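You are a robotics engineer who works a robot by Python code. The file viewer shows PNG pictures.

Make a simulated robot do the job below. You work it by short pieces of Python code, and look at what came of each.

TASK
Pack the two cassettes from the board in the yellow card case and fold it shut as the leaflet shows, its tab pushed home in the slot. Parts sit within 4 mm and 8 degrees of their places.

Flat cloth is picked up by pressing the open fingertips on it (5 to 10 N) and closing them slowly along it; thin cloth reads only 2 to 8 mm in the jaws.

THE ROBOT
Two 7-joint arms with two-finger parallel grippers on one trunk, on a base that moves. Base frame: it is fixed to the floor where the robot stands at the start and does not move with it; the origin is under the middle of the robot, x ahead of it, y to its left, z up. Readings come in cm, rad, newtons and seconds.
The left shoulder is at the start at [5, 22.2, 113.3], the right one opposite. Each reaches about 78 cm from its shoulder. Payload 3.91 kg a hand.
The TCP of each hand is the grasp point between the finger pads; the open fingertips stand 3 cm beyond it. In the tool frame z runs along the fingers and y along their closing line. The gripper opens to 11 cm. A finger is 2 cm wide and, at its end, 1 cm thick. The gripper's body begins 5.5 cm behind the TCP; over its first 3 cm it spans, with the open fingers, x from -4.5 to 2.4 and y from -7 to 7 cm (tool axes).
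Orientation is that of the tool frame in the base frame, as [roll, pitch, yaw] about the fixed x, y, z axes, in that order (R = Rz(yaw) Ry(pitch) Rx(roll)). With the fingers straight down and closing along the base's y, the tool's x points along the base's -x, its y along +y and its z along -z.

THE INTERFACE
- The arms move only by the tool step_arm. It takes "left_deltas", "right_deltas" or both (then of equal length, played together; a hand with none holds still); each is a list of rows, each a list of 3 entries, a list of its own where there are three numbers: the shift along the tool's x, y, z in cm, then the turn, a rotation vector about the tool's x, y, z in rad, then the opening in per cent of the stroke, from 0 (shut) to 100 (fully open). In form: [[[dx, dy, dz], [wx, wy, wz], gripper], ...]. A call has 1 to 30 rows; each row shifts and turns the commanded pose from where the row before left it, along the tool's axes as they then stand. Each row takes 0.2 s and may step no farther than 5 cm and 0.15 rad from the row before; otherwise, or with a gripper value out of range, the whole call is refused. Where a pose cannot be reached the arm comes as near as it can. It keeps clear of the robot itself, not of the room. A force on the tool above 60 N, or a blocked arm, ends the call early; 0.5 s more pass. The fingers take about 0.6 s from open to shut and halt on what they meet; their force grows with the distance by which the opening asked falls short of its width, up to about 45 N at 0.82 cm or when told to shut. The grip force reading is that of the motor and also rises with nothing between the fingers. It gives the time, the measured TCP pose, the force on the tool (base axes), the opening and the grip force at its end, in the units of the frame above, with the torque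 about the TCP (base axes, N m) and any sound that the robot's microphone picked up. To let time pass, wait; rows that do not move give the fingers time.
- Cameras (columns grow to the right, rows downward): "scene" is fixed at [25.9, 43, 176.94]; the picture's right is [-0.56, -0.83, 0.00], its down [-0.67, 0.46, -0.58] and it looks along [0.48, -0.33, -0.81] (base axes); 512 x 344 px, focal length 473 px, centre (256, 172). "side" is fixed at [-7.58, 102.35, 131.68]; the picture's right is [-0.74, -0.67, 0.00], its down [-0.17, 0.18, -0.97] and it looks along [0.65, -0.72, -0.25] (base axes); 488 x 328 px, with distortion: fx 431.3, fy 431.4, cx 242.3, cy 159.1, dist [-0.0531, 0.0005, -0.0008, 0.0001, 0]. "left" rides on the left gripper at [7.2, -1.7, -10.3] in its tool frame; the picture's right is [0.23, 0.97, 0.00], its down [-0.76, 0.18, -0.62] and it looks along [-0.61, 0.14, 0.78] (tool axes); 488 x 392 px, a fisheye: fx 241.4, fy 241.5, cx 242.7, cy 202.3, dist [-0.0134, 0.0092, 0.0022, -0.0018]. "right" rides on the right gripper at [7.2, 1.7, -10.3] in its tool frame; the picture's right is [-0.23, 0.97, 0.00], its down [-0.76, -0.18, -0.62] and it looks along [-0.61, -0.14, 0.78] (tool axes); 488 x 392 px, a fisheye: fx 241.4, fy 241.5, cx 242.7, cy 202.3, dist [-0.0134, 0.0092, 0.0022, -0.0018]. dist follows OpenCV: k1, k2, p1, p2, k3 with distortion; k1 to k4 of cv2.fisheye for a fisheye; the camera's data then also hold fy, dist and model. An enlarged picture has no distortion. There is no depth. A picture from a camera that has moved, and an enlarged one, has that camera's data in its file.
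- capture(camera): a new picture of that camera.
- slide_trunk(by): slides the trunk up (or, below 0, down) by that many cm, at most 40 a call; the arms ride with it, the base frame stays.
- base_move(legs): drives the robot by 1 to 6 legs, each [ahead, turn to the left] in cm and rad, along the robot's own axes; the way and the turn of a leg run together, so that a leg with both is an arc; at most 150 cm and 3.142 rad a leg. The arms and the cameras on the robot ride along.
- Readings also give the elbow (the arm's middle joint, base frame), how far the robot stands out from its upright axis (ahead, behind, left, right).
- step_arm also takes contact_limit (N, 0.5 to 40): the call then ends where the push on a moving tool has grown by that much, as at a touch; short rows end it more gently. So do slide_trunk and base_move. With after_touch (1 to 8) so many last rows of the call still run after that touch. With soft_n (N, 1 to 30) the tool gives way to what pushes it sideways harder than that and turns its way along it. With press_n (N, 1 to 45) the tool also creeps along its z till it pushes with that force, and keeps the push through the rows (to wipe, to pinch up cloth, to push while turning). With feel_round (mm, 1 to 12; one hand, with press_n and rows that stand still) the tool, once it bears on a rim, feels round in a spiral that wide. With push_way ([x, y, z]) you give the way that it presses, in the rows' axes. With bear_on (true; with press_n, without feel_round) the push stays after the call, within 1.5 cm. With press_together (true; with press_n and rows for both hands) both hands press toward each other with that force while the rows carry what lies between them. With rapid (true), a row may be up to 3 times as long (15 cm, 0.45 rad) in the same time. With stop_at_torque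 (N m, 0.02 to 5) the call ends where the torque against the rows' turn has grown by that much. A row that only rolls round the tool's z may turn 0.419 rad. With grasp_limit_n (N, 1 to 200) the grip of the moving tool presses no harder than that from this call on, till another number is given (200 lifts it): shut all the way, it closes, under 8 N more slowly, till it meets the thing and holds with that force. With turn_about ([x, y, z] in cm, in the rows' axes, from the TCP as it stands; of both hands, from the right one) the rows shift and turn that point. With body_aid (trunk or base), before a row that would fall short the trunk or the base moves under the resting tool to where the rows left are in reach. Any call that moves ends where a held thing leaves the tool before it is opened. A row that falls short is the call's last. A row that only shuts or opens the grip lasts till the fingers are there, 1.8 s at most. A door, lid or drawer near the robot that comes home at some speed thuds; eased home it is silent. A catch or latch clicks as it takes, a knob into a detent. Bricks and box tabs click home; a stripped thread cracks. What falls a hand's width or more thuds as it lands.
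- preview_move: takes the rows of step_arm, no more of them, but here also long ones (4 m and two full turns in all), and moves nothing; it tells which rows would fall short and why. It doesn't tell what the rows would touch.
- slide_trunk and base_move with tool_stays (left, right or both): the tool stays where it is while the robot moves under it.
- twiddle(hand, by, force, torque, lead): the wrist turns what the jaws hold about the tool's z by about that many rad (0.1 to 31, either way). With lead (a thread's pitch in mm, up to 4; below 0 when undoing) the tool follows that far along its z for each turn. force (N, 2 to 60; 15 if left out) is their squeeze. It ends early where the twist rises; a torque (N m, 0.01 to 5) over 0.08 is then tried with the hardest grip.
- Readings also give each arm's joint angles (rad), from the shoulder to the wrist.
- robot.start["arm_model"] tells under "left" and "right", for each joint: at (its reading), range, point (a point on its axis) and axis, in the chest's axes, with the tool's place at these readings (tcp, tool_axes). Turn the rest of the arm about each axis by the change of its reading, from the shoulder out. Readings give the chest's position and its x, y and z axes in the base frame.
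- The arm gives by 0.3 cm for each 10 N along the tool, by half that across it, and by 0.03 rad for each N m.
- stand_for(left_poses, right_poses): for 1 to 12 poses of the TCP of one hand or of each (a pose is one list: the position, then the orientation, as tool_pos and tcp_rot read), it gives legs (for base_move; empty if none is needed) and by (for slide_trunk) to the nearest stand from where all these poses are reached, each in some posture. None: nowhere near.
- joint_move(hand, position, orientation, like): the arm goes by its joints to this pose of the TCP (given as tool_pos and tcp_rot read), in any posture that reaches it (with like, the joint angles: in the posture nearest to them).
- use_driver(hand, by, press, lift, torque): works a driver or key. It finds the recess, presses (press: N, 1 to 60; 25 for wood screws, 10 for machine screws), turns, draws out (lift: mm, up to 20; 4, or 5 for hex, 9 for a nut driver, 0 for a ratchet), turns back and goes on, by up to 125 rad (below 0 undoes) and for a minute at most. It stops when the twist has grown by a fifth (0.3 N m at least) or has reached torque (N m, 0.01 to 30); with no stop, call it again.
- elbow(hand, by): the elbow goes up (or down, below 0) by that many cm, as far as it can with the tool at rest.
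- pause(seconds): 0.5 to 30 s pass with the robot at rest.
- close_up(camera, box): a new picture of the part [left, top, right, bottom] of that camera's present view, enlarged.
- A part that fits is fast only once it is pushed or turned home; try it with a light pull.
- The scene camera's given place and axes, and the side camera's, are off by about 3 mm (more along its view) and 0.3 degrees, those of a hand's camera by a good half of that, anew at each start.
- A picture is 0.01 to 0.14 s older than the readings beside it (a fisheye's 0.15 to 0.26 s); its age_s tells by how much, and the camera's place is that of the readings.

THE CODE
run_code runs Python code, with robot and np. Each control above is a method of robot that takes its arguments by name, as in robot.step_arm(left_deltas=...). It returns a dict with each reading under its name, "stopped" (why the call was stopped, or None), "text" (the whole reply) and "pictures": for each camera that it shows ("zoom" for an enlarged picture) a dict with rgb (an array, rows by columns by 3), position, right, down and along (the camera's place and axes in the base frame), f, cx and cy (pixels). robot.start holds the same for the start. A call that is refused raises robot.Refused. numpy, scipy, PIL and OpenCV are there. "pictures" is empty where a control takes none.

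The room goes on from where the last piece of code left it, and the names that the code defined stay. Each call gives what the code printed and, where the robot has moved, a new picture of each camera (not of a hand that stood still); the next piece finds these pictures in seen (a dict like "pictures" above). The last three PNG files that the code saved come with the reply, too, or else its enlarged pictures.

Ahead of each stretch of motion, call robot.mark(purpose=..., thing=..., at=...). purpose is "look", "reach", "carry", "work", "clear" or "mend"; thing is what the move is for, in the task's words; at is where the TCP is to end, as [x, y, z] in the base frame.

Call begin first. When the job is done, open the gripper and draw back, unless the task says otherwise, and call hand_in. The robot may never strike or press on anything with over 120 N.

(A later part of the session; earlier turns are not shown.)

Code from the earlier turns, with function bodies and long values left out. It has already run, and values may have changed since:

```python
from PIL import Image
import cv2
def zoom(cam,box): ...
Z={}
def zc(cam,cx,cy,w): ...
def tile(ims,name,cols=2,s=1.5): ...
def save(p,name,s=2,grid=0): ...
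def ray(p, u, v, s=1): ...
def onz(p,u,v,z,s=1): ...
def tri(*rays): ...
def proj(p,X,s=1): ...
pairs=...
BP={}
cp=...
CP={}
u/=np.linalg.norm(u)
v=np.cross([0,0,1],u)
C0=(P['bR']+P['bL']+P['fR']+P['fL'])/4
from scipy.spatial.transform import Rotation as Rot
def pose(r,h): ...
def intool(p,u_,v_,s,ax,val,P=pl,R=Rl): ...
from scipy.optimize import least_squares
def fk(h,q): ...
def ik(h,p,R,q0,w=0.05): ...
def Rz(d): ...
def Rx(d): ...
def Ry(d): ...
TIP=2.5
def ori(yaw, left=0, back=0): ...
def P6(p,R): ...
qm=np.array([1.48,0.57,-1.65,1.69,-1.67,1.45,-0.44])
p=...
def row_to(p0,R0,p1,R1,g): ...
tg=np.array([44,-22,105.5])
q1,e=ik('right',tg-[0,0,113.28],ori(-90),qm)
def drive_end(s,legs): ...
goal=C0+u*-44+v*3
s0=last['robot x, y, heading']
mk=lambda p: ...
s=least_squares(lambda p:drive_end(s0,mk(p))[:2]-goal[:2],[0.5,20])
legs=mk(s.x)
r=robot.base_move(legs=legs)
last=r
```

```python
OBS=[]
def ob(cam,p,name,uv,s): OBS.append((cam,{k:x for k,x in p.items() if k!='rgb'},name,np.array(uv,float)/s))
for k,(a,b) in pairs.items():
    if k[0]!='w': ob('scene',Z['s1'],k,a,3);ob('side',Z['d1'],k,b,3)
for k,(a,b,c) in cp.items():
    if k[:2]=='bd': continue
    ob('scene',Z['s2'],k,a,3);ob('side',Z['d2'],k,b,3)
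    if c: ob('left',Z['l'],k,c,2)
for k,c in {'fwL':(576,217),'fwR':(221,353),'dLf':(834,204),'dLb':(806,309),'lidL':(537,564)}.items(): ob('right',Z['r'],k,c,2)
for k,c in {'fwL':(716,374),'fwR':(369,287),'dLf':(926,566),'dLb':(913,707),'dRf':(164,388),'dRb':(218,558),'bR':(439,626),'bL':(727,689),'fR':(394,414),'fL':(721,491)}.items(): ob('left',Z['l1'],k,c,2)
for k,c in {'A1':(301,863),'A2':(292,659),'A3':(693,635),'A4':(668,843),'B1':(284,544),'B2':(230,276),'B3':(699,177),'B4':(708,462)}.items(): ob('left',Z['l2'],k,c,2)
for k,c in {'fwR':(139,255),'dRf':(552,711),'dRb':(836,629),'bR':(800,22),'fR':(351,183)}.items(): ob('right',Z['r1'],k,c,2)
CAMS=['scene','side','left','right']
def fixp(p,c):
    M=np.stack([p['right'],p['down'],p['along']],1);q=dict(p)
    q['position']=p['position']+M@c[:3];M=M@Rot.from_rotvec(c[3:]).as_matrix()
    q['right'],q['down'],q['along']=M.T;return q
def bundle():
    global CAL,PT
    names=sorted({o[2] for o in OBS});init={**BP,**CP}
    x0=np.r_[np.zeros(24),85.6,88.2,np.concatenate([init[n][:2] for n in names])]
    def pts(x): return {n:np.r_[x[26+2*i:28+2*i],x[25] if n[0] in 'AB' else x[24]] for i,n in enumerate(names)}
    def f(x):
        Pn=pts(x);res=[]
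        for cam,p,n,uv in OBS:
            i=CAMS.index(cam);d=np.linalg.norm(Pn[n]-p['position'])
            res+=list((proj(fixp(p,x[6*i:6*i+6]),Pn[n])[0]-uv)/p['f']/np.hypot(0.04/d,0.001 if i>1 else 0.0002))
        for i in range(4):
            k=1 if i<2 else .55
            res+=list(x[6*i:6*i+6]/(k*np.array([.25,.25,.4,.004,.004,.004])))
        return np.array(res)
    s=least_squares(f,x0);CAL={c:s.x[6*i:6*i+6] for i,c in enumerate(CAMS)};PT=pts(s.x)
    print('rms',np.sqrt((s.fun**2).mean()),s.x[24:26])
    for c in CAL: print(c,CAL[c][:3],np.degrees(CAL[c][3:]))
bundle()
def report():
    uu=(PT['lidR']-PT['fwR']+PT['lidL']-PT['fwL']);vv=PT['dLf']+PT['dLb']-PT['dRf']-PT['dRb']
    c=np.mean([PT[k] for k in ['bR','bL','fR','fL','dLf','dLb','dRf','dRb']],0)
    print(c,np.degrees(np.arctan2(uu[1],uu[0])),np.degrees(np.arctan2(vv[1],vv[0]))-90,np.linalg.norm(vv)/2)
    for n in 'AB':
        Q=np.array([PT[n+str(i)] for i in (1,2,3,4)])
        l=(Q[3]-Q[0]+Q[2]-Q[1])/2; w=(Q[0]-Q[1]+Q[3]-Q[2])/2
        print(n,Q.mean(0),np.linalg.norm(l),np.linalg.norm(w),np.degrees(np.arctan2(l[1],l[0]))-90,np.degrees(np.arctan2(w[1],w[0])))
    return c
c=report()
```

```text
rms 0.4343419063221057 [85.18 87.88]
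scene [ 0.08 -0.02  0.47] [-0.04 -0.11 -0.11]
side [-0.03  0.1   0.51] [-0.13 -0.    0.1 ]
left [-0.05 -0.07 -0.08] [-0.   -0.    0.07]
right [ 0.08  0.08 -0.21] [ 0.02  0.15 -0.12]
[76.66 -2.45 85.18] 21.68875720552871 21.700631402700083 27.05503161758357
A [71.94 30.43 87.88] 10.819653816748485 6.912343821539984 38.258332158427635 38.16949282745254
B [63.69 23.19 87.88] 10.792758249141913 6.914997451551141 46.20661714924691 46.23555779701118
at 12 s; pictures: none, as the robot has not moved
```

```python
from scipy.interpolate import PchipInterpolator
YAW=21.7;RB=Rz(YAW);OB=np.array([76.66,-2.45,85.0])
def W(p): return OB+np.array(p,float)@RB.T
def Cf(x): return (np.array(x,float)-OB)@RB
def tipof(r,h):
    p,R=pose(r,h);return Cf(p+TIP*R[:,2]),RB.T@R
CMD={h:[*tipof(last,h),100.0] for h in ('left','right')}   # commanded tip, rotation (case frame), opening
def sync(h,r=None): CMD[h][0],CMD[h][1]=tipof(r or last,h)
def path(h,wps,start=None):
    """wps: (tip, R, grip, n rows); None keeps. smooth interpolation -> list of (tip,R,g)"""
    p,R,g=start or CMD[h];ps=[p];Rs=[R];gs=[g];ts=[0]
    for w in wps:
        ps.append(ps[-1] if w[0] is None else np.array(w[0],float));Rs.append(Rs[-1] if w[1] is None else w[1]);gs.append(gs[-1] if w[2] is None else w[2]);ts.append(ts[-1]+w[3])
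    Rm=Rs[len(Rs)//2]
    rv=[Rot.from_matrix(x@Rm.T).as_rotvec() for x in Rs]
    f=PchipInterpolator(ts,np.c_[ps,rv,gs]);out=[]
    for t in range(1,ts[-1]+1):
        y=f(t);out.append((y[:3],Rot.from_rotvec(y[3:6]).as_matrix()@Rm,float(np.clip(y[6],0,100))))
    return out
def rows_of(h,seq):
    p,R,g=CMD[h];rows=[]
    for q,Q,gg in seq:
        rows.append(row_to(p-TIP*R[:,2],R,q-TIP*Q[:,2],Q,round(gg,2)));p,R=q,Q
    return rows
def show(r,hs=('left','right')):
    for h in hs:
        p,R=tipof(r,h)
        print(h,'tip',p,'err',p-CMD[h][0],'rot err',np.degrees(Rot.from_matrix(R@CMD[h][1].T).as_rotvec()),'F',np.array(r[h+'_force'])@RB,'M',np.array(r[h+'_moment'])@RB,'gap',r[h+'_finger_gap'],r[h+'_finger_force'])
    extra=[l for l in r['text'].split('\n') if not l.startswith(('left_tool','left_tcp','left_force:','left_moment','left_finger','left_joint','left_elbow','right_tool','right_tcp','right_force:','right_moment','right_finger','right_joint','right_elbow','trunk tr','robot x','stands out','chest '))]
    print('  ',' | '.join(extra))
def prep(L,Rr):
    seqs={h:s for h,s in (('left',L),('right',Rr)) if s}
    n=max(len(s) for s in seqs.values())
    return {h:list(s)+[s[-1]]*(n-len(s)) for h,s in seqs.items()}
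def prev(L=None,R=None):
    seqs=prep(L,R);t=robot.preview_move(**{h+'_deltas':rows_of(h,s) for h,s in seqs.items()})['text'];print('preview:',t);return t
def go(L=None,R=None,mark=None,**kw):
    global last
    seqs=prep(L,R)
    if mark:
        h=mark[2] if len(mark)>2 else list(seqs)[0];q,Q,_=seqs[h][-1]
        robot.mark(purpose=mark[0],thing=mark[1],at=[float(x) for x in W(q-TIP*Q[:,2])])
    r=robot.step_arm(**{h+'_deltas':rows_of(h,s) for h,s in seqs.items()},**kw);last=r
    for h,s in seqs.items(): CMD[h]=list(s[-1])
    show(r)
    if r['stopped'] or 'press_n' in kw or 'soft_n' in kw:
        print('STOP:',r['stopped'])
        for h in seqs: sync(h)
    return r
cB=Cf([63.69,23.19,87.88]);cA=Cf([71.94,30.43,87.88]);yB=90+46.22-YAW;yA=90+38.22-YAW
print(cB,cA,CMD['left'][0])
s=path('left',[(cB+[-1,-1,9],ori(yB-18),84,13),(cB+[0,0,3],ori(yB),84,4)])
prev(s)
r=go(s,mark=('reach','first cassette'))
```

```text
[-2.57 28.62  2.88] [ 7.77 32.3   2.88] [-8.22 21.37 30.37]
preview: every row is in reach
Traceback (most recent call last):
  File "code15", line 55, in <module>
    r=go(s,mark=('reach','first cassette'))
  File "code15", line 44, in go
    r=robot.step_arm(**{h+'_deltas':rows_of(h,s) for h,s in seqs.items()},**kw);last=r
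Refused: row 1 steps farther than a row can; nothing moved
at 12 s; pictures: scene, side
```

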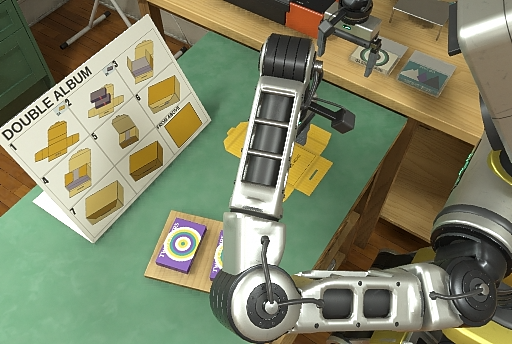

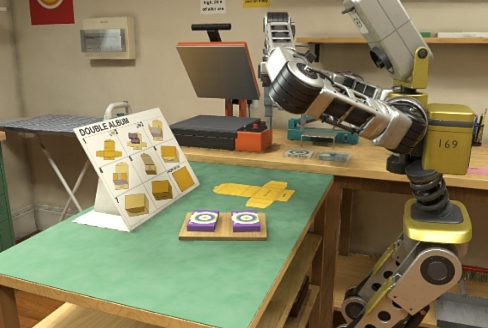

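```python
s=path('left',[(cB+[-1,-1,9],ori(yB-18),84,14),(cB+[0,0,3],ori(yB),84,4)])
print(max(np.linalg.norm(x[1]) for x in rows_of('left',s)))
r=go(s,mark=('reach','first cassette'))
def cam(name,box=None):
    p=robot.close_up(camera=name,box=[float(b) for b in box])['pictures']['zoom'] if box is not None else robot.capture(camera=name)['pictures'][name]
    return fixp(p,CAL[name])
def draw(p,polys,s=2,col=(255,0,0)):
    im=cv2.resize(p['rgb'],None,fx=s,fy=s,interpolation=cv2.INTER_CUBIC)
    for pl in polys:
        pl=np.array(pl,float);pts=np.concatenate([np.linspace(pl[i],pl[(i+1)%len(pl)],10) for i in range(len(pl))])
        uv=proj(p,W(pts),s)-.5
        if np.abs(uv).max()<1e5: cv2.polylines(im,[np.round(uv*16).astype(np.int32)],False,col,1,cv2.LINE_AA,4)
    return im
def rect(c,a,b,yaw=0): return [np.array(c)+Rz(yaw)@[x*a/2,y*b/2,0] for x,y in ((1,1),(1,-1),(-1,-1),(-1,1))]
p=cam('left');Image.fromarray(draw(p,[rect(cB,7,10.9,yB-90),rect(cA,7,10.9,yA-90)],2.5)).save('a.png')
```

```text
0.1510216644075889
Traceback (most recent call last):
  File "code16", line 4, in <module>
    r=go(s,mark=('reach','first cassette'))
  File "code15", line 44, in go
    r=robot.step_arm(**{h+'_deltas':rows_of(h,s) for h,s in seqs.items()},**kw);last=r
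Refused: row 1 steps farther than a row can; nothing moved
at 12 s; pictures: scene, side
```

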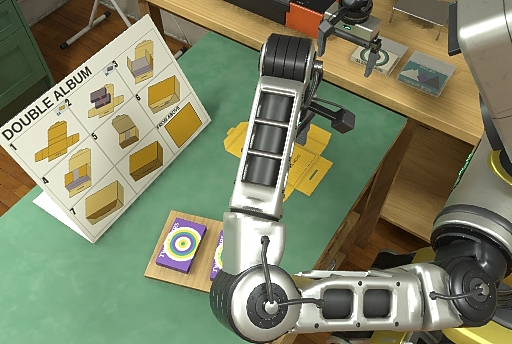

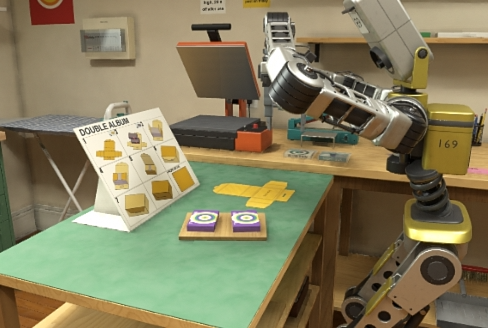

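```python
def cam(name,box=None):
    p=robot.close_up(camera=name,box=[float(b) for b in box])['pictures']['zoom'] if box is not None else robot.capture(camera=name)['pictures'][name]
    return fixp(p,CAL[name])
def draw(p,polys,s=2,col=(255,0,0)):
    im=cv2.resize(p['rgb'],None,fx=s,fy=s,interpolation=cv2.INTER_CUBIC)
    for pl in polys:
        pl=np.array(pl,float);pts=np.concatenate([np.linspace(pl[i],pl[(i+1)%len(pl)],10) for i in range(len(pl))])
        uv=proj(p,W(pts),s)-.5
        if np.abs(uv).max()<1e5: cv2.polylines(im,[np.round(uv*16).astype(np.int32)],False,col,1,cv2.LINE_AA,4)
    return im
def rect(c,a,b,yaw=0): return [np.array(c)+Rz(yaw)@[x*a/2,y*b/2,0] for x,y in ((1,1),(1,-1),(-1,-1),(-1,1))]
s=path('left',[(cB+[-1,-1,9],ori(yB-18),84,15),(cB+[0,0,3],ori(yB),84,4)])
r=go(s,mark=('reach','first cassette'))
p=cam('left');Image.fromarray(draw(p,[rect(cB,7,10.9,yB-90),rect(cA,7,10.9,yA-90)],2.5)).save('a.png')
```

```text
left tip [-2.66 28.57  6.04] err [-0.09 -0.05  0.16] rot err [0.33 0.25 0.01] F [-0.37 -0.39 -0.7 ] M [-0.01  0.01  0.  ] gap 9.29 0.0
right tip [ -0.33 -19.11  18.01] err [0.02 0.03 0.  ] rot err [0. 0. 0.] F [-0.19  0.61  0.5 ] M [ 0.   -0.02  0.  ] gap 10.99 0.2
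   time: 16.2 | left joints allow a turn about the tool's z of: [2.618, -3.316]
at 16 s; pictures: scene, left, side, a.png
```

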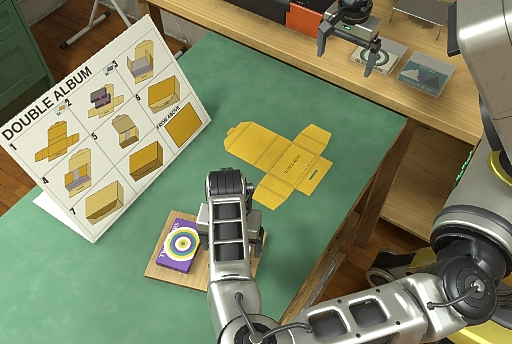

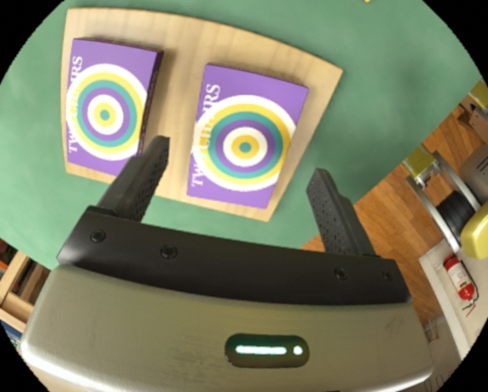

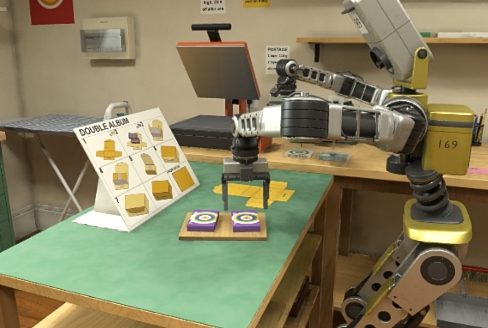

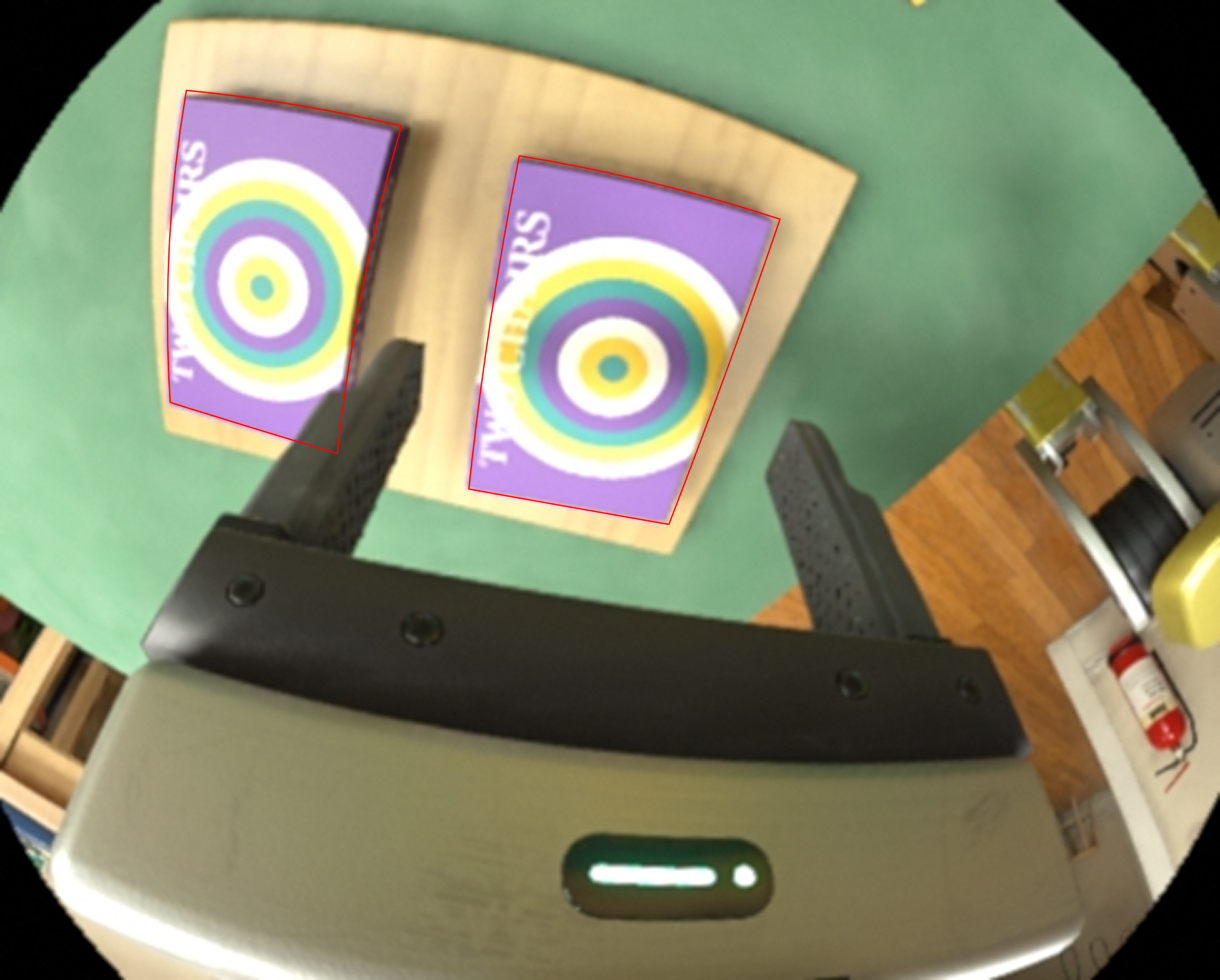

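```python
def look(name,pt,width,polys=(),s=2):
    """close-up around case-frame point pt, about width cm wide"""
    p=cam(name);X=W(pt);uv=proj(p,X)[0];d=np.linalg.norm(X-p['position']);w=width/d*p['f']
    H,Wd=p['rgb'].shape[:2];h=w if name in('left','right') else w*H/Wd
    w=min(w,Wd);h=min(h,H)
    l=float(np.clip(uv[0]-w/2,0,Wd-w));t=float(np.clip(uv[1]-h/2,0,H-h))
    z=cam(name,[l,t,l+w,t+h]);z['im']=draw(z,polys,s);return z
def sv(z,n): Image.fromarray(z['im']).save(n+'.png')
def fingers(h):
    p,R=tipof(last,h);g=last[h+'_finger_gap']/2
    return [[p+R@[x,sg*g,z] for x,z in ((1,0),(-1,0),(-1,-5),(1,-5))] for sg in (1,-1)]
z=look('side',cB+[0,0,3],16,fingers('left')+[rect(cB,7,10.9,yB-90)],3);sv(z,'a')
z2=look('left',cB,16,fingers('left')+[rect(cB,7,10.9,yB-90)],2.5);sv(z2,'b')
z3=look('side',cB+[0,0,15],45,[],2.5);sv(z3,'c')
```

```text
at 16 s; pictures: a.png, b.png, c.png
```

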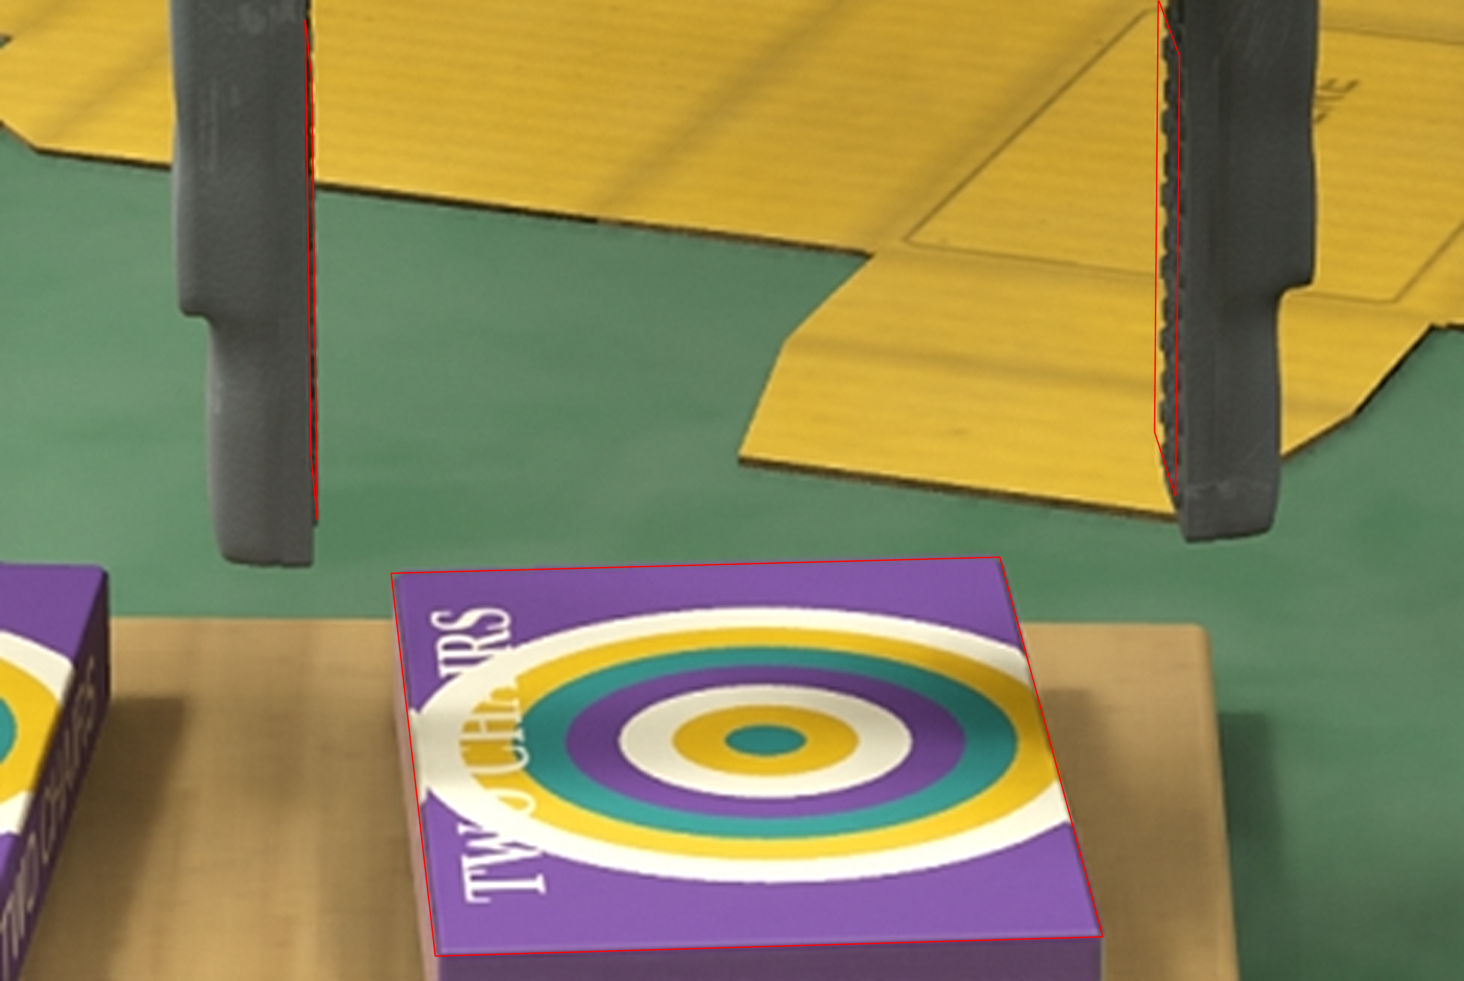

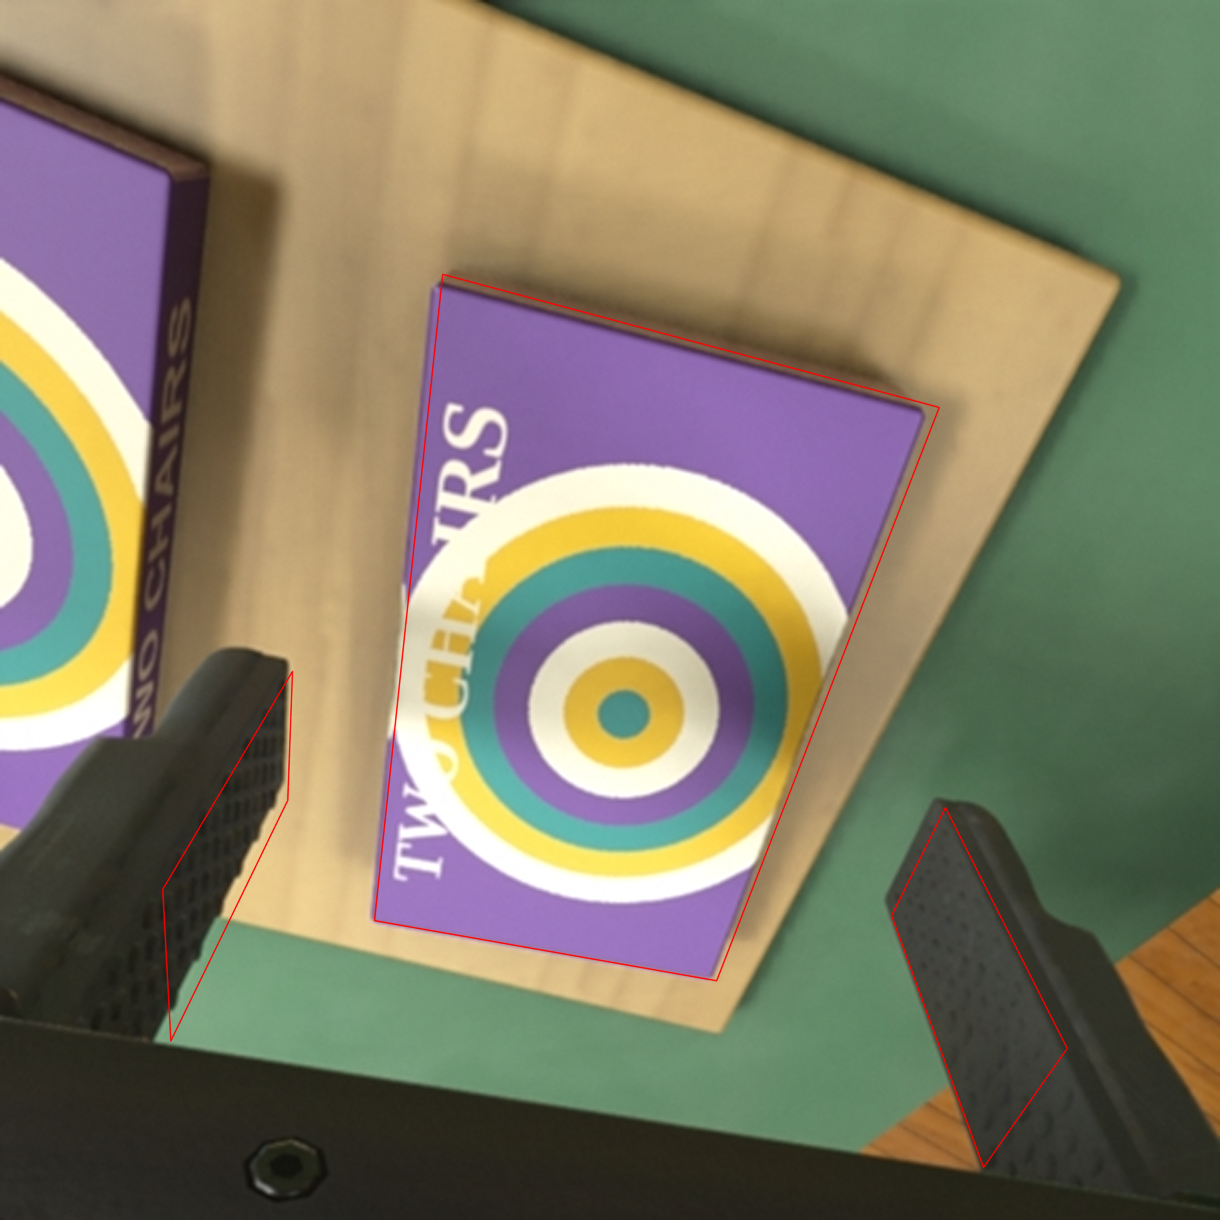

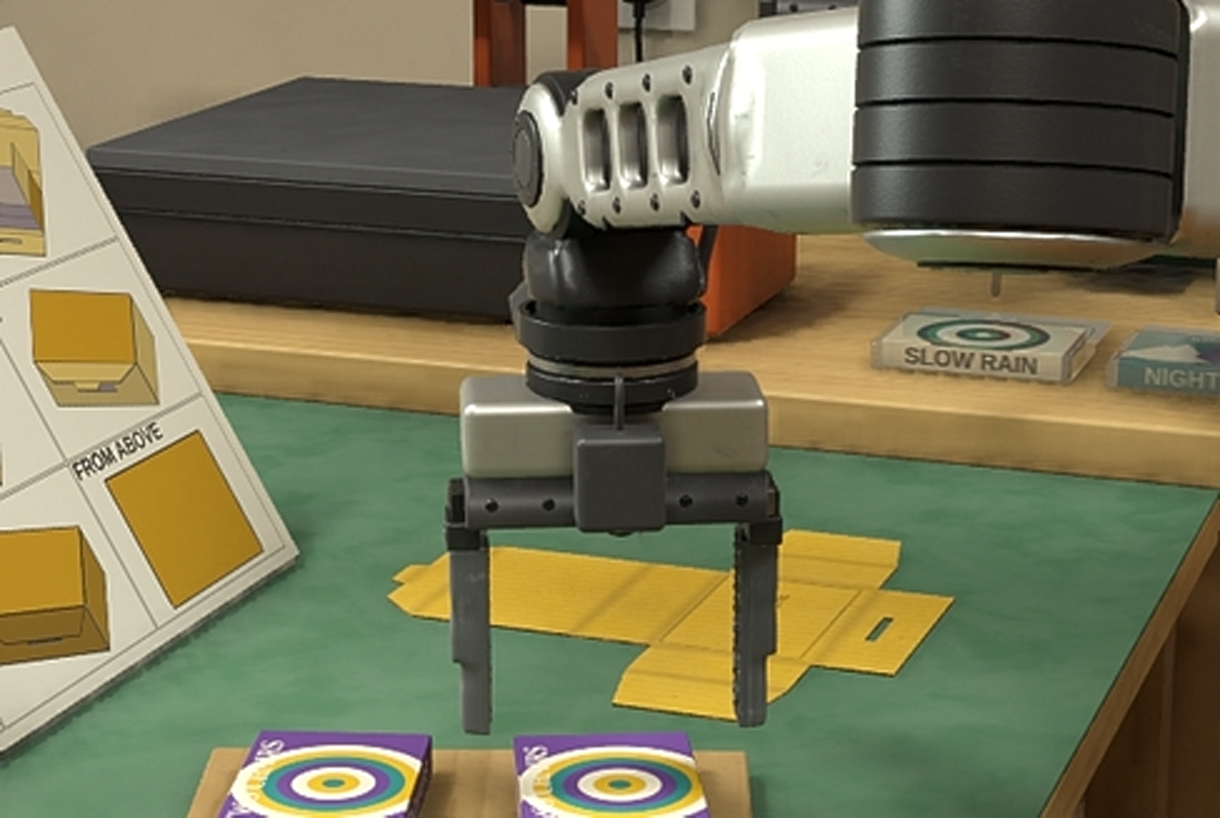

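```python
FIX=[]
def obf(cam,p,h,r,xyz,uv,s):
    P_,R_=pose(r,h);FIX.append((cam,{k:x for k,x in p.items() if k not in('rgb','im')},P_+R_@np.array(xyz),np.array(uv,float)/s))
def unfix(p,c):
    M=np.stack([p['right'],p['down'],p['along']],1)@Rot.from_rotvec(-c[3:]).as_matrix();q={k:x for k,x in p.items() if k not in('rgb','im')}
    q['position']=p['position']-M@c[:3];q['right'],q['down'],q['along']=M.T;return q
zs=unfix(z,CAL['side']);zl=unfix(z2,CAL['left']);g=last['left_finger_gap']/2+0.03
obf('side',zs,'left',last,[-.97,-g,2.97],(313,566),3);obf('side',zs,'left',last,[-.97,g,2.97],(1183,542),3)
for xyz,uv in [([.97,-g,2.97],(290,660)),([-.97,-g,2.97],(286,783)),([.97,g,2.97],(938,798)),([-.97,g,2.97],(885,900))]: obf('left',zl,'left',last,xyz,uv,2.5)
for k,c in {'B1':(433,285),'B2':(924,412),'B3':(712,979),'B4':(371,918),'A2':(172,179)}.items(): ob('left',zl,k,c,2.5)
ra=zoom('right',[115,150,195,230]);rb=zoom('right',[305,115,385,195])
tile([ra['rgb'],rb['rgb']],'a.png',2,1.5)
p,R=tipof(last,'right');zr=look('scene',p,18,fingers('right'),2.5);sv(zr,'b')
```

```text
at 16 s; pictures: a.png, b.png
```

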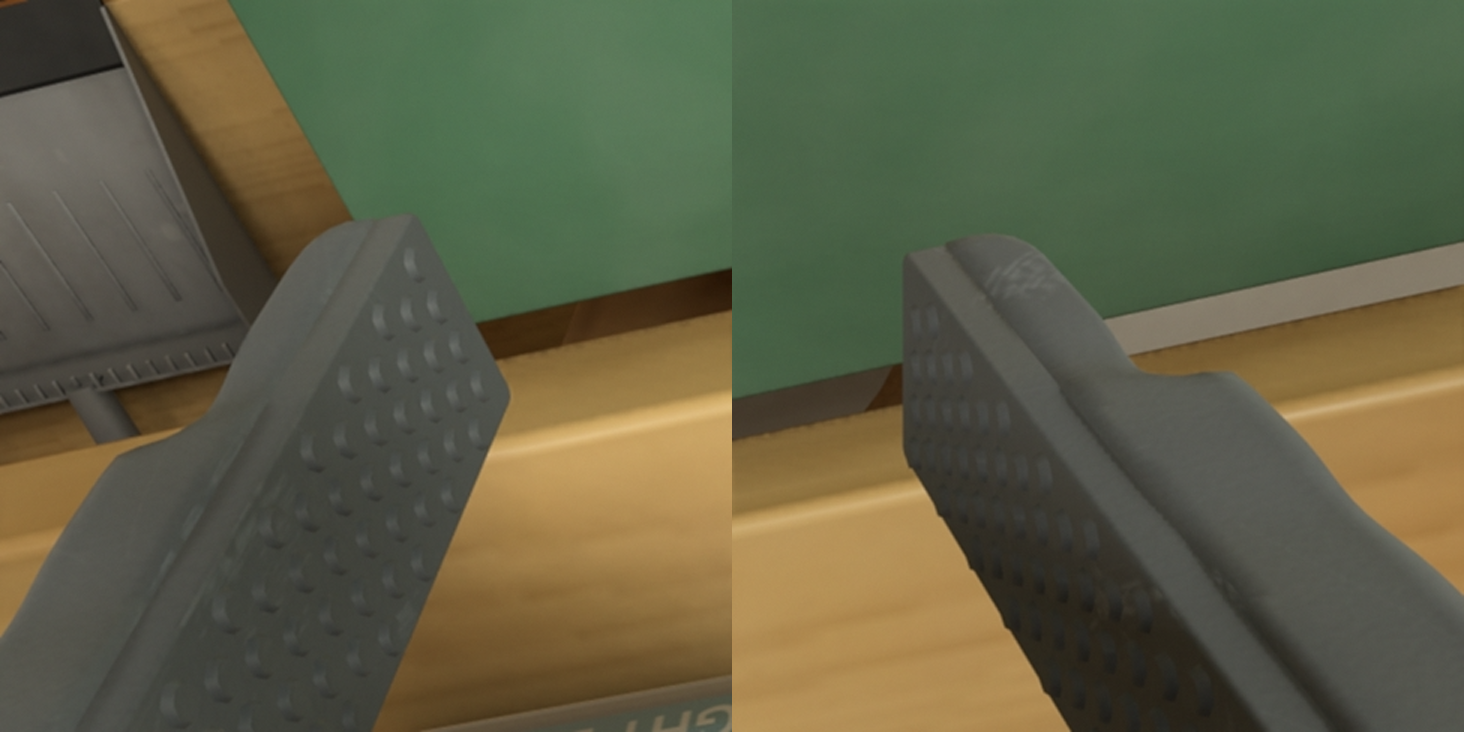

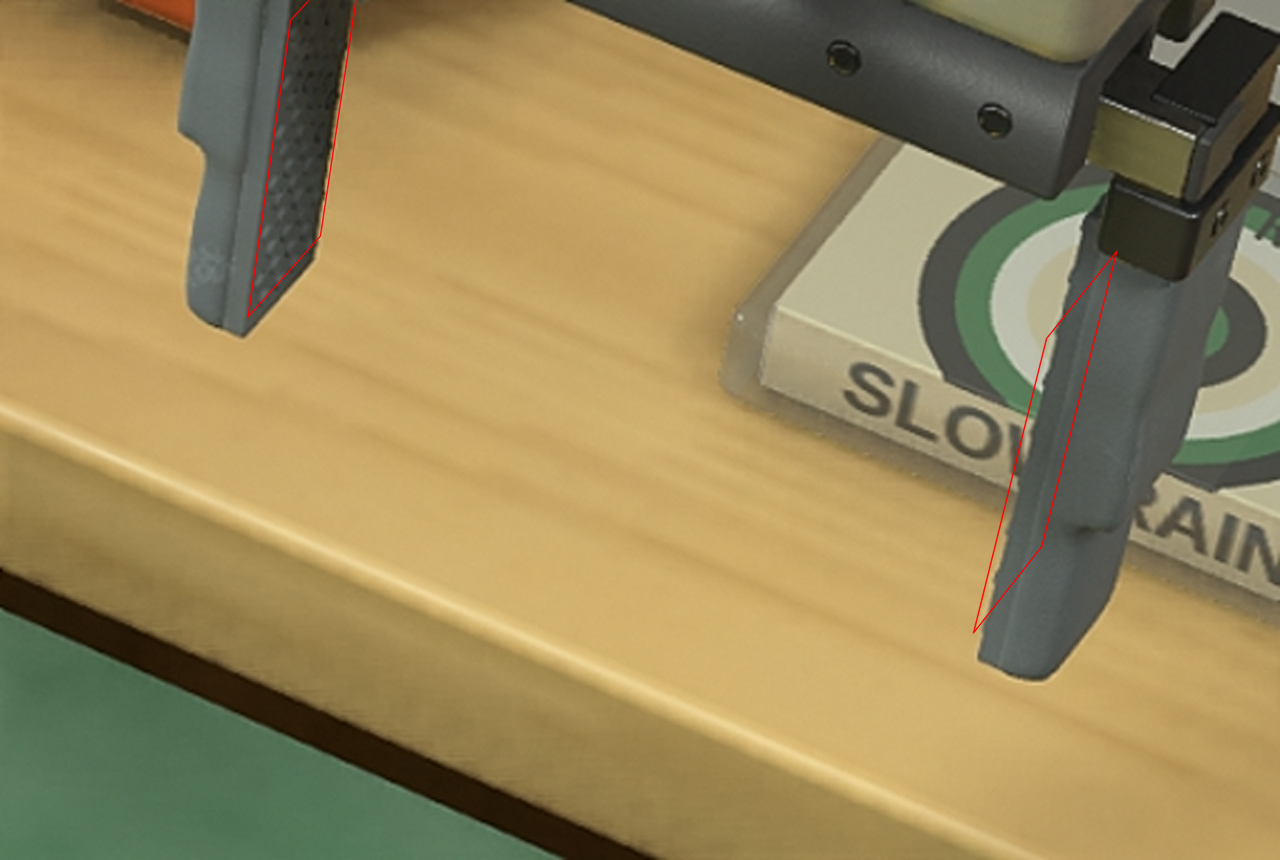

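```python
g=5.5+0.08
# pad base lies about 0.8 mm behind the studs
FIX.clear();gl=last['left_finger_gap']/2+0.08
obf('side',zs,'left',last,[-.97,-gl,2.97],(313,566),3);obf('side',zs,'left',last,[-.97,gl,2.97],(1183,542),3)
for xyz,uv in [([.97,-gl,2.97],(290,660)),([-.97,-gl,2.97],(286,783)),([.97,gl,2.97],(938,798)),([-.97,gl,2.97],(885,900))]: obf('left',zl,'left',last,xyz,uv,2.5)
obf('right',ra,'right',last,[.97,-g,2.97],(416,214),1.5);obf('right',ra,'right',last,[-.97,-g,2.97],(511,396),1.5)
obf('right',rb,'right',last,[.97,g,2.97],(904-732,256),1.5);obf('right',rb,'right',last,[-.97,g,2.97],(904-732,455),1.5)
zsc=unfix(zr,CAL['scene'])
obf('scene',zsc,'right',last,[.97,g,2.97],(243,338),2.5);obf('scene',zsc,'right',last,[-.97,g,2.97],(315,257),2.5);obf('scene',zsc,'right',last,[.97,-g,2.97],(978,659),2.5)
def bundle():
    global CAL,PT
    names=sorted({o[2] for o in OBS});init={**BP,**CP}
    x0=np.r_[np.zeros(24),85.6,88.2,np.concatenate([init[n][:2] for n in names])]
    def pts(x): return {n:np.r_[x[26+2*i:28+2*i],x[25] if n[0] in 'AB' else x[24]] for i,n in enumerate(names)}
    def f(x):
        Pn=pts(x);res=[]
        for cam_,p,n,uv in OBS+FIX:
            X=Pn[n] if isinstance(n,str) else n
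            i=CAMS.index(cam_);d=np.linalg.norm(X-p['position'])
            res+=list((proj(fixp(p,x[6*i:6*i+6]),X)[0]-uv)/p['f']/np.hypot(0.04/d,0.001 if i>1 else 0.0002))
        for i in range(4):
            k=1 if i<2 else .55
            res+=list(x[6*i:6*i+6]/(k*np.array([.25,.25,.4,.004,.004,.004])))
        return np.array(res)
    s=least_squares(f,x0);CAL={c:s.x[6*i:6*i+6] for i,c in enumerate(CAMS)};PT=pts(s.x)
    print('rms',np.sqrt((s.fun**2).mean()),s.x[24:26],s.fun[2*len(OBS):-24])
    for c in CAL: print(c,CAL[c][:3],np.degrees(CAL[c][3:]))
bundle();c=report()
```

```text
rms 0.5017805009807808 [85.21 87.91] [ 0.   -0.74  0.42 -0.82 -0.34 -0.09 -0.38 -0.07 -0.72 -0.96  0.24 -0.51 -0.36  0.01  0.02  0.05 -0.64  0.47 -0.54  0.59 -0.01  0.01 -0.65  0.82
 -0.21 -0.01]
scene [-0.04 -0.06  0.52] [-0.07 -0.06 -0.12]
side [-0.12  0.01  0.5 ] [-0.17  0.02  0.09]
left [ 0.05 -0.12 -0.09] [-0.1  -0.08  0.07]
right [ 0.01  0.11 -0.24] [ 0.13  0.21 -0.07]
[76.64 -2.4  85.21] 21.69982580533711 21.666542181826685 27.057460357996348
A [71.93 30.47 87.91] 10.791257628511454 6.9064802171158 38.245258429578996 38.00747171351927
B [63.7  23.23 87.91] 10.770028963926682 6.917024777387617 46.27723992973671 46.27809417798213
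at 16 s; pictures: none, as the robot has not moved
```

```python
def rebase(newOB,newTIP=None):
    global OB,TIP
    for h in CMD:
        CMD[h][0]=CMD[h][0]+(OB-newOB)@RB+((newTIP or TIP)-TIP)*CMD[h][1][:,2]
    OB=np.array(newOB,float);TIP=newTIP or TIP
rebase(np.array([76.64,-2.42,85.05]),3.0)
cB=Cf([63.70,23.23,87.9]);cA=Cf([71.93,30.47,87.9])
s=path('left',[(cB+[0.05,0.03,-1.25],None,78,4),(None,None,50,4)])
r=go(s,mark=('reach','first cassette'),grasp_limit_n=18)
print(r['text'])
```

```text
left tip [-2.55 28.81  1.69] err [-0.06  0.16  0.09] rot err [ 0.28  0.35 -0.11] F [-0.59 -0.95 -0.2 ] M [ 0.02  0.02 -0.03] gap 6.94 14.8
right tip [ -0.32 -19.15  17.45] err [ 0.03  0.03 -0.01] rot err [0.   0.13 0.  ] F [ 0.17  0.69 -0.3 ] M [-0.01  0.03  0.03] gap 10.99 0.1
   time: 18.6 | left_mean force: [0.21, -0.06, 0.09] | right_mean force: [-0.01, 0.23, 0.35] | left joints allow a turn about the tool's z of: [2.618, -3.142]
time: 18.6
left_tool_pos: [63.64, 23.4, 89.74]
left_tcp_rot: [3.138, 0.007, -0.766]
left_force: [-0.2, -1.1, -0.2]
left_mean force: [0.21, -0.06, 0.09]
left_moment: [0.01, 0.03, -0.03]
left_finger_gap: 6.94
left_finger_force: 14.8
left_joint angles: [1.819, 0.981, -2.035, 1.911, -1.524, 1.29, -0.248]
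left_elbow: [38.84, 34.98, 116.38]
right_tool_pos: [83.43, -20.33, 105.5]
right_tcp_rot: [-3.14, 0.0, 1.947]
right_force: [-0.1, 0.7, -0.3]
right_mean force: [-0.01, 0.23, 0.35]
right_moment: [-0.02, 0.02, 0.03]
right_finger_gap: 10.99
right_finger_force: 0.1
right_joint angles: [1.749, 0.846, -1.435, 1.749, -1.401, 1.813, -0.642]
right_elbow: [74.24, -46.75, 117.22]
left joints allow a turn about the tool's z of: [2.618, -3.142]
trunk travel left (down, up): [-37.5, 10.7]
robot x, y, heading: [34.61, -15.78, 0.372]
stands out: [51.0, 29.3, 53.0, 49.8]
chest position: [34.56, -15.83, 113.13]
chest axes: [[0.9313, 0.3641, 0.0], [-0.3641, 0.9313, 0.0], [0.0, 0.0, 1.0]]
at 19 s; pictures: scene, left, side
```

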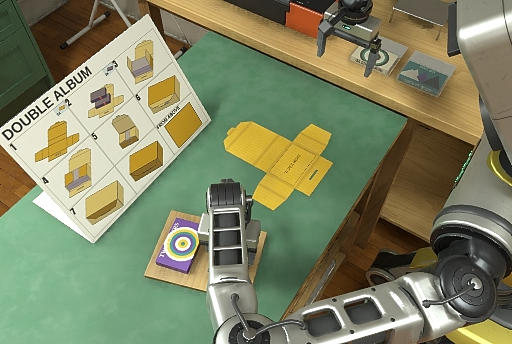

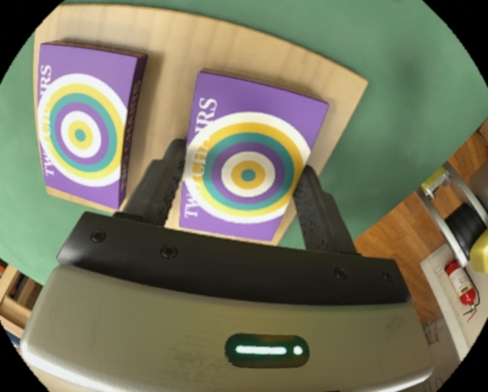

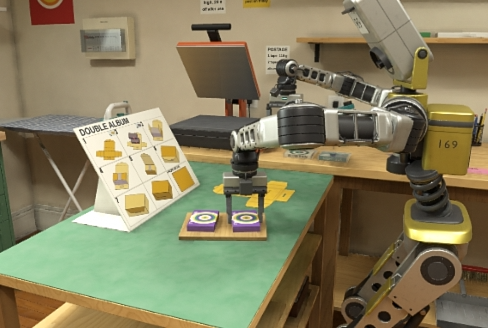

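```python
T=0.12
def blank():
    h=[(-7.69,5.7),(-3.95,5.7),(-3.85,5.8),(-3.82,9.35),(-2.93,13.53),(2.93,13.53),(3.82,9.35),(3.85,5.8),(3.95,5.7),(15.97,5.7),(18.2,3.72),(18.2,1.5),(19.1,1.1)]
    return [[(a,b,T) for a,b in h]+[(a,-b,T) for a,b in h[::-1]],rect((-5.5,0,T),.5,3.5),rect((.25,0,T),6.8,10.7)]
s=path('left',[(cB+[0,-1,2],ori(yB-2),None,3),((-0.5,12,5),ori(98),None,5),((0.25,1,3),ori(90),None,5),((0.25,0.15,1.4),None,None,3)])
if 'every' in prev(s):
    r=go(s,mark=('carry','first cassette'))
    p,R=tipof(last,'left')
    pol=blank()+[rect((0.25,0,p[2]+1.16),7,10.9)]
    sv(look('left',(0,-1,0),20,pol,2.5),'a');sv(look('side',(0,0,1),20,pol,3),'b')
```

```text
preview: every row is in reach
left tip [0.4  0.11 1.36] err [ 0.15 -0.04 -0.04] rot err [ 0.06  0.09 -0.17] F [ 0.37 -0.15 -0.9 ] M [0.   0.   0.01] gap 6.94 15.6
right tip [ -0.33 -19.15  17.45] err [ 0.02  0.03 -0.01] rot err [0.   0.13 0.  ] F [ 0.37 -0.15 -0.1 ] M [ 0.   -0.04 -0.02] gap 10.99 0.1
   time: 22.3 | left joints allow a turn about the tool's z of: [2.618, -3.316]
at 22 s; pictures: scene, left, side, a.png, b.png
```

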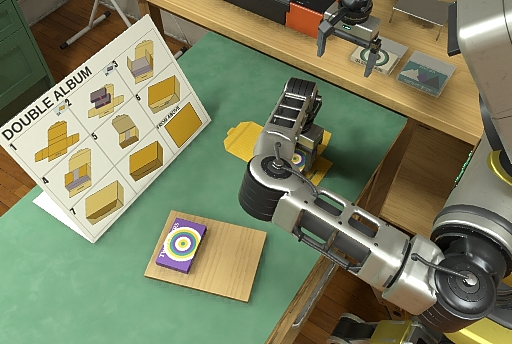

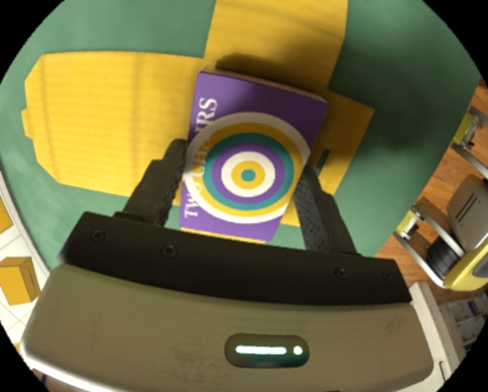

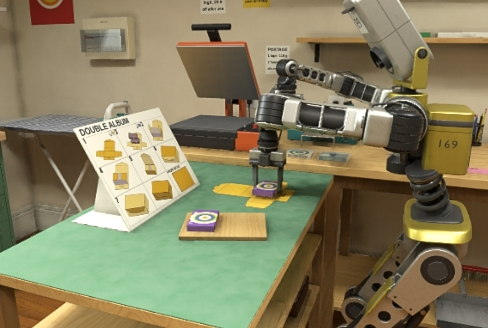

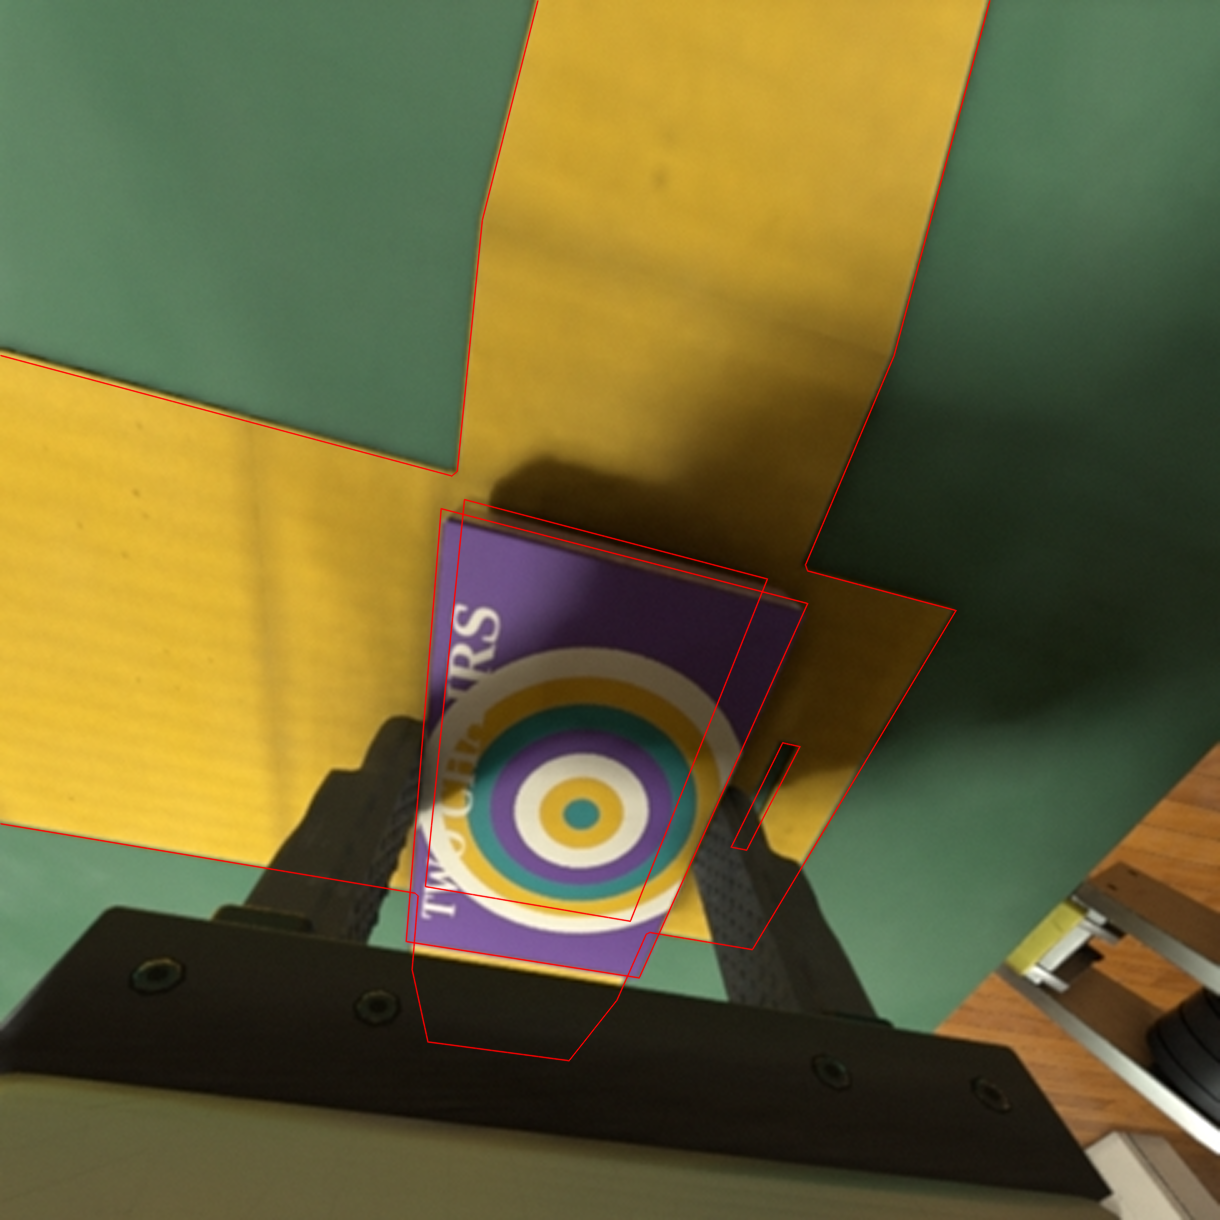

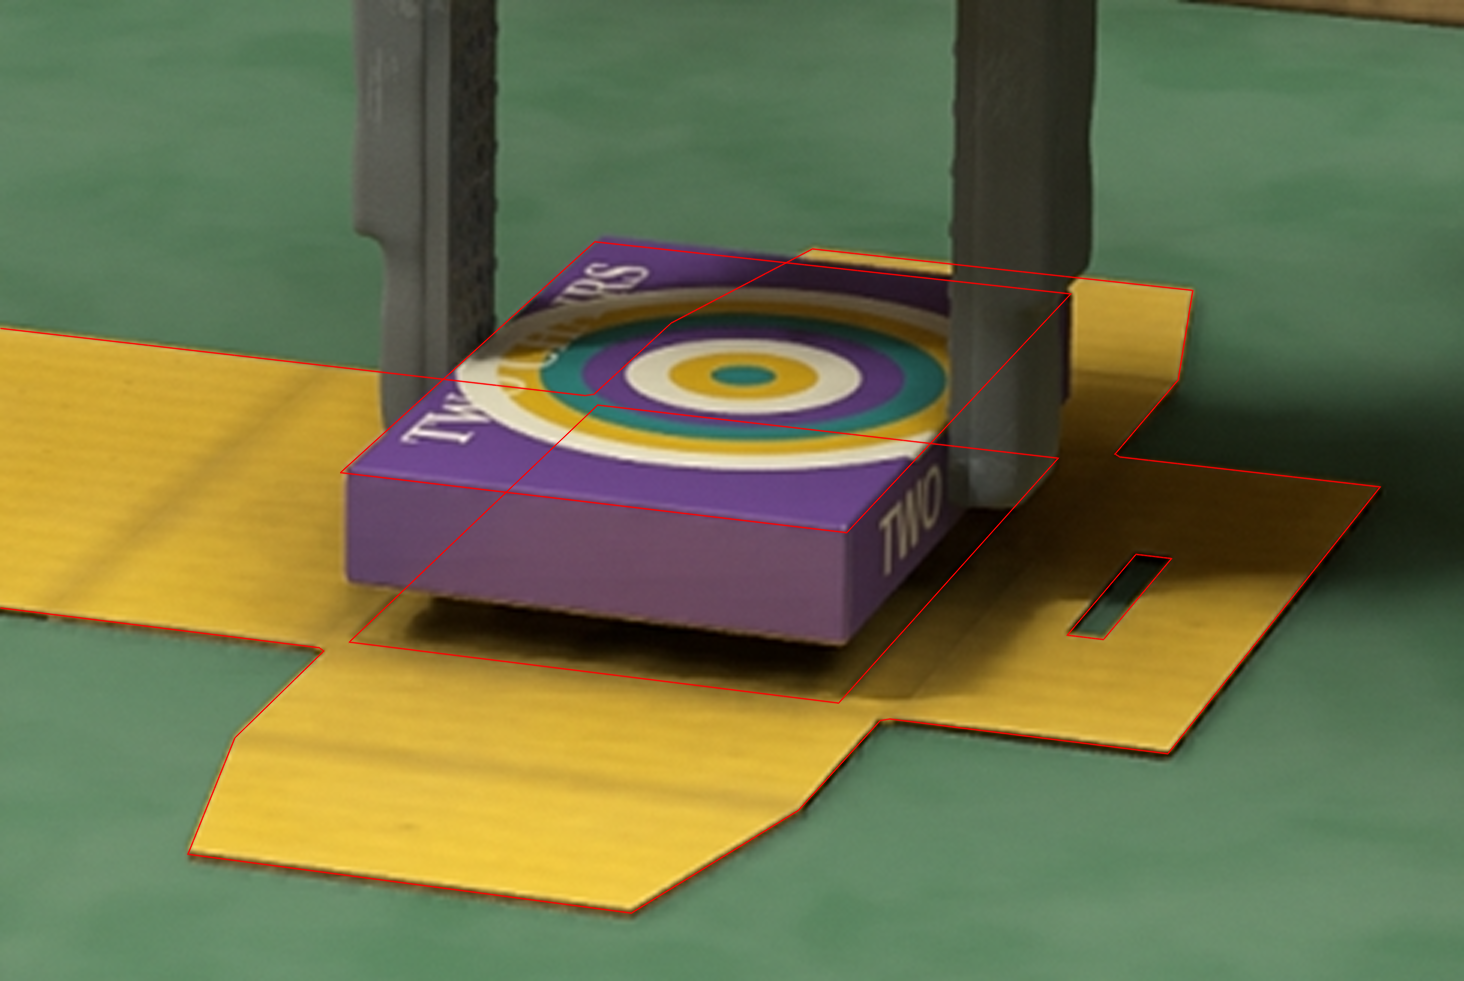

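```python
s=path('left',[((0.25,0.13,0.58),None,None,4)])
r=go(s,mark=('carry','first cassette'),contact_limit=4)
```

```text
left tip [0.19 0.18 0.68] err [-0.06  0.05  0.1 ] rot err [ 0.11  0.21 -0.11] F [-0.18 -1.    1.7 ] M [0.07 0.05 0.04] gap 6.94 15.6
right tip [ -0.33 -19.16  17.46] err [0.01 0.02 0.  ] rot err [0.   0.13 0.  ] F [ 0.09 -0.04 -0.6 ] M [ 0.02 -0.01 -0.03] gap 10.99 0.0
   time: 23.4 | left joints allow a turn about the tool's z of: [2.618, -3.316]
at 23 s; pictures: scene, left, side
```

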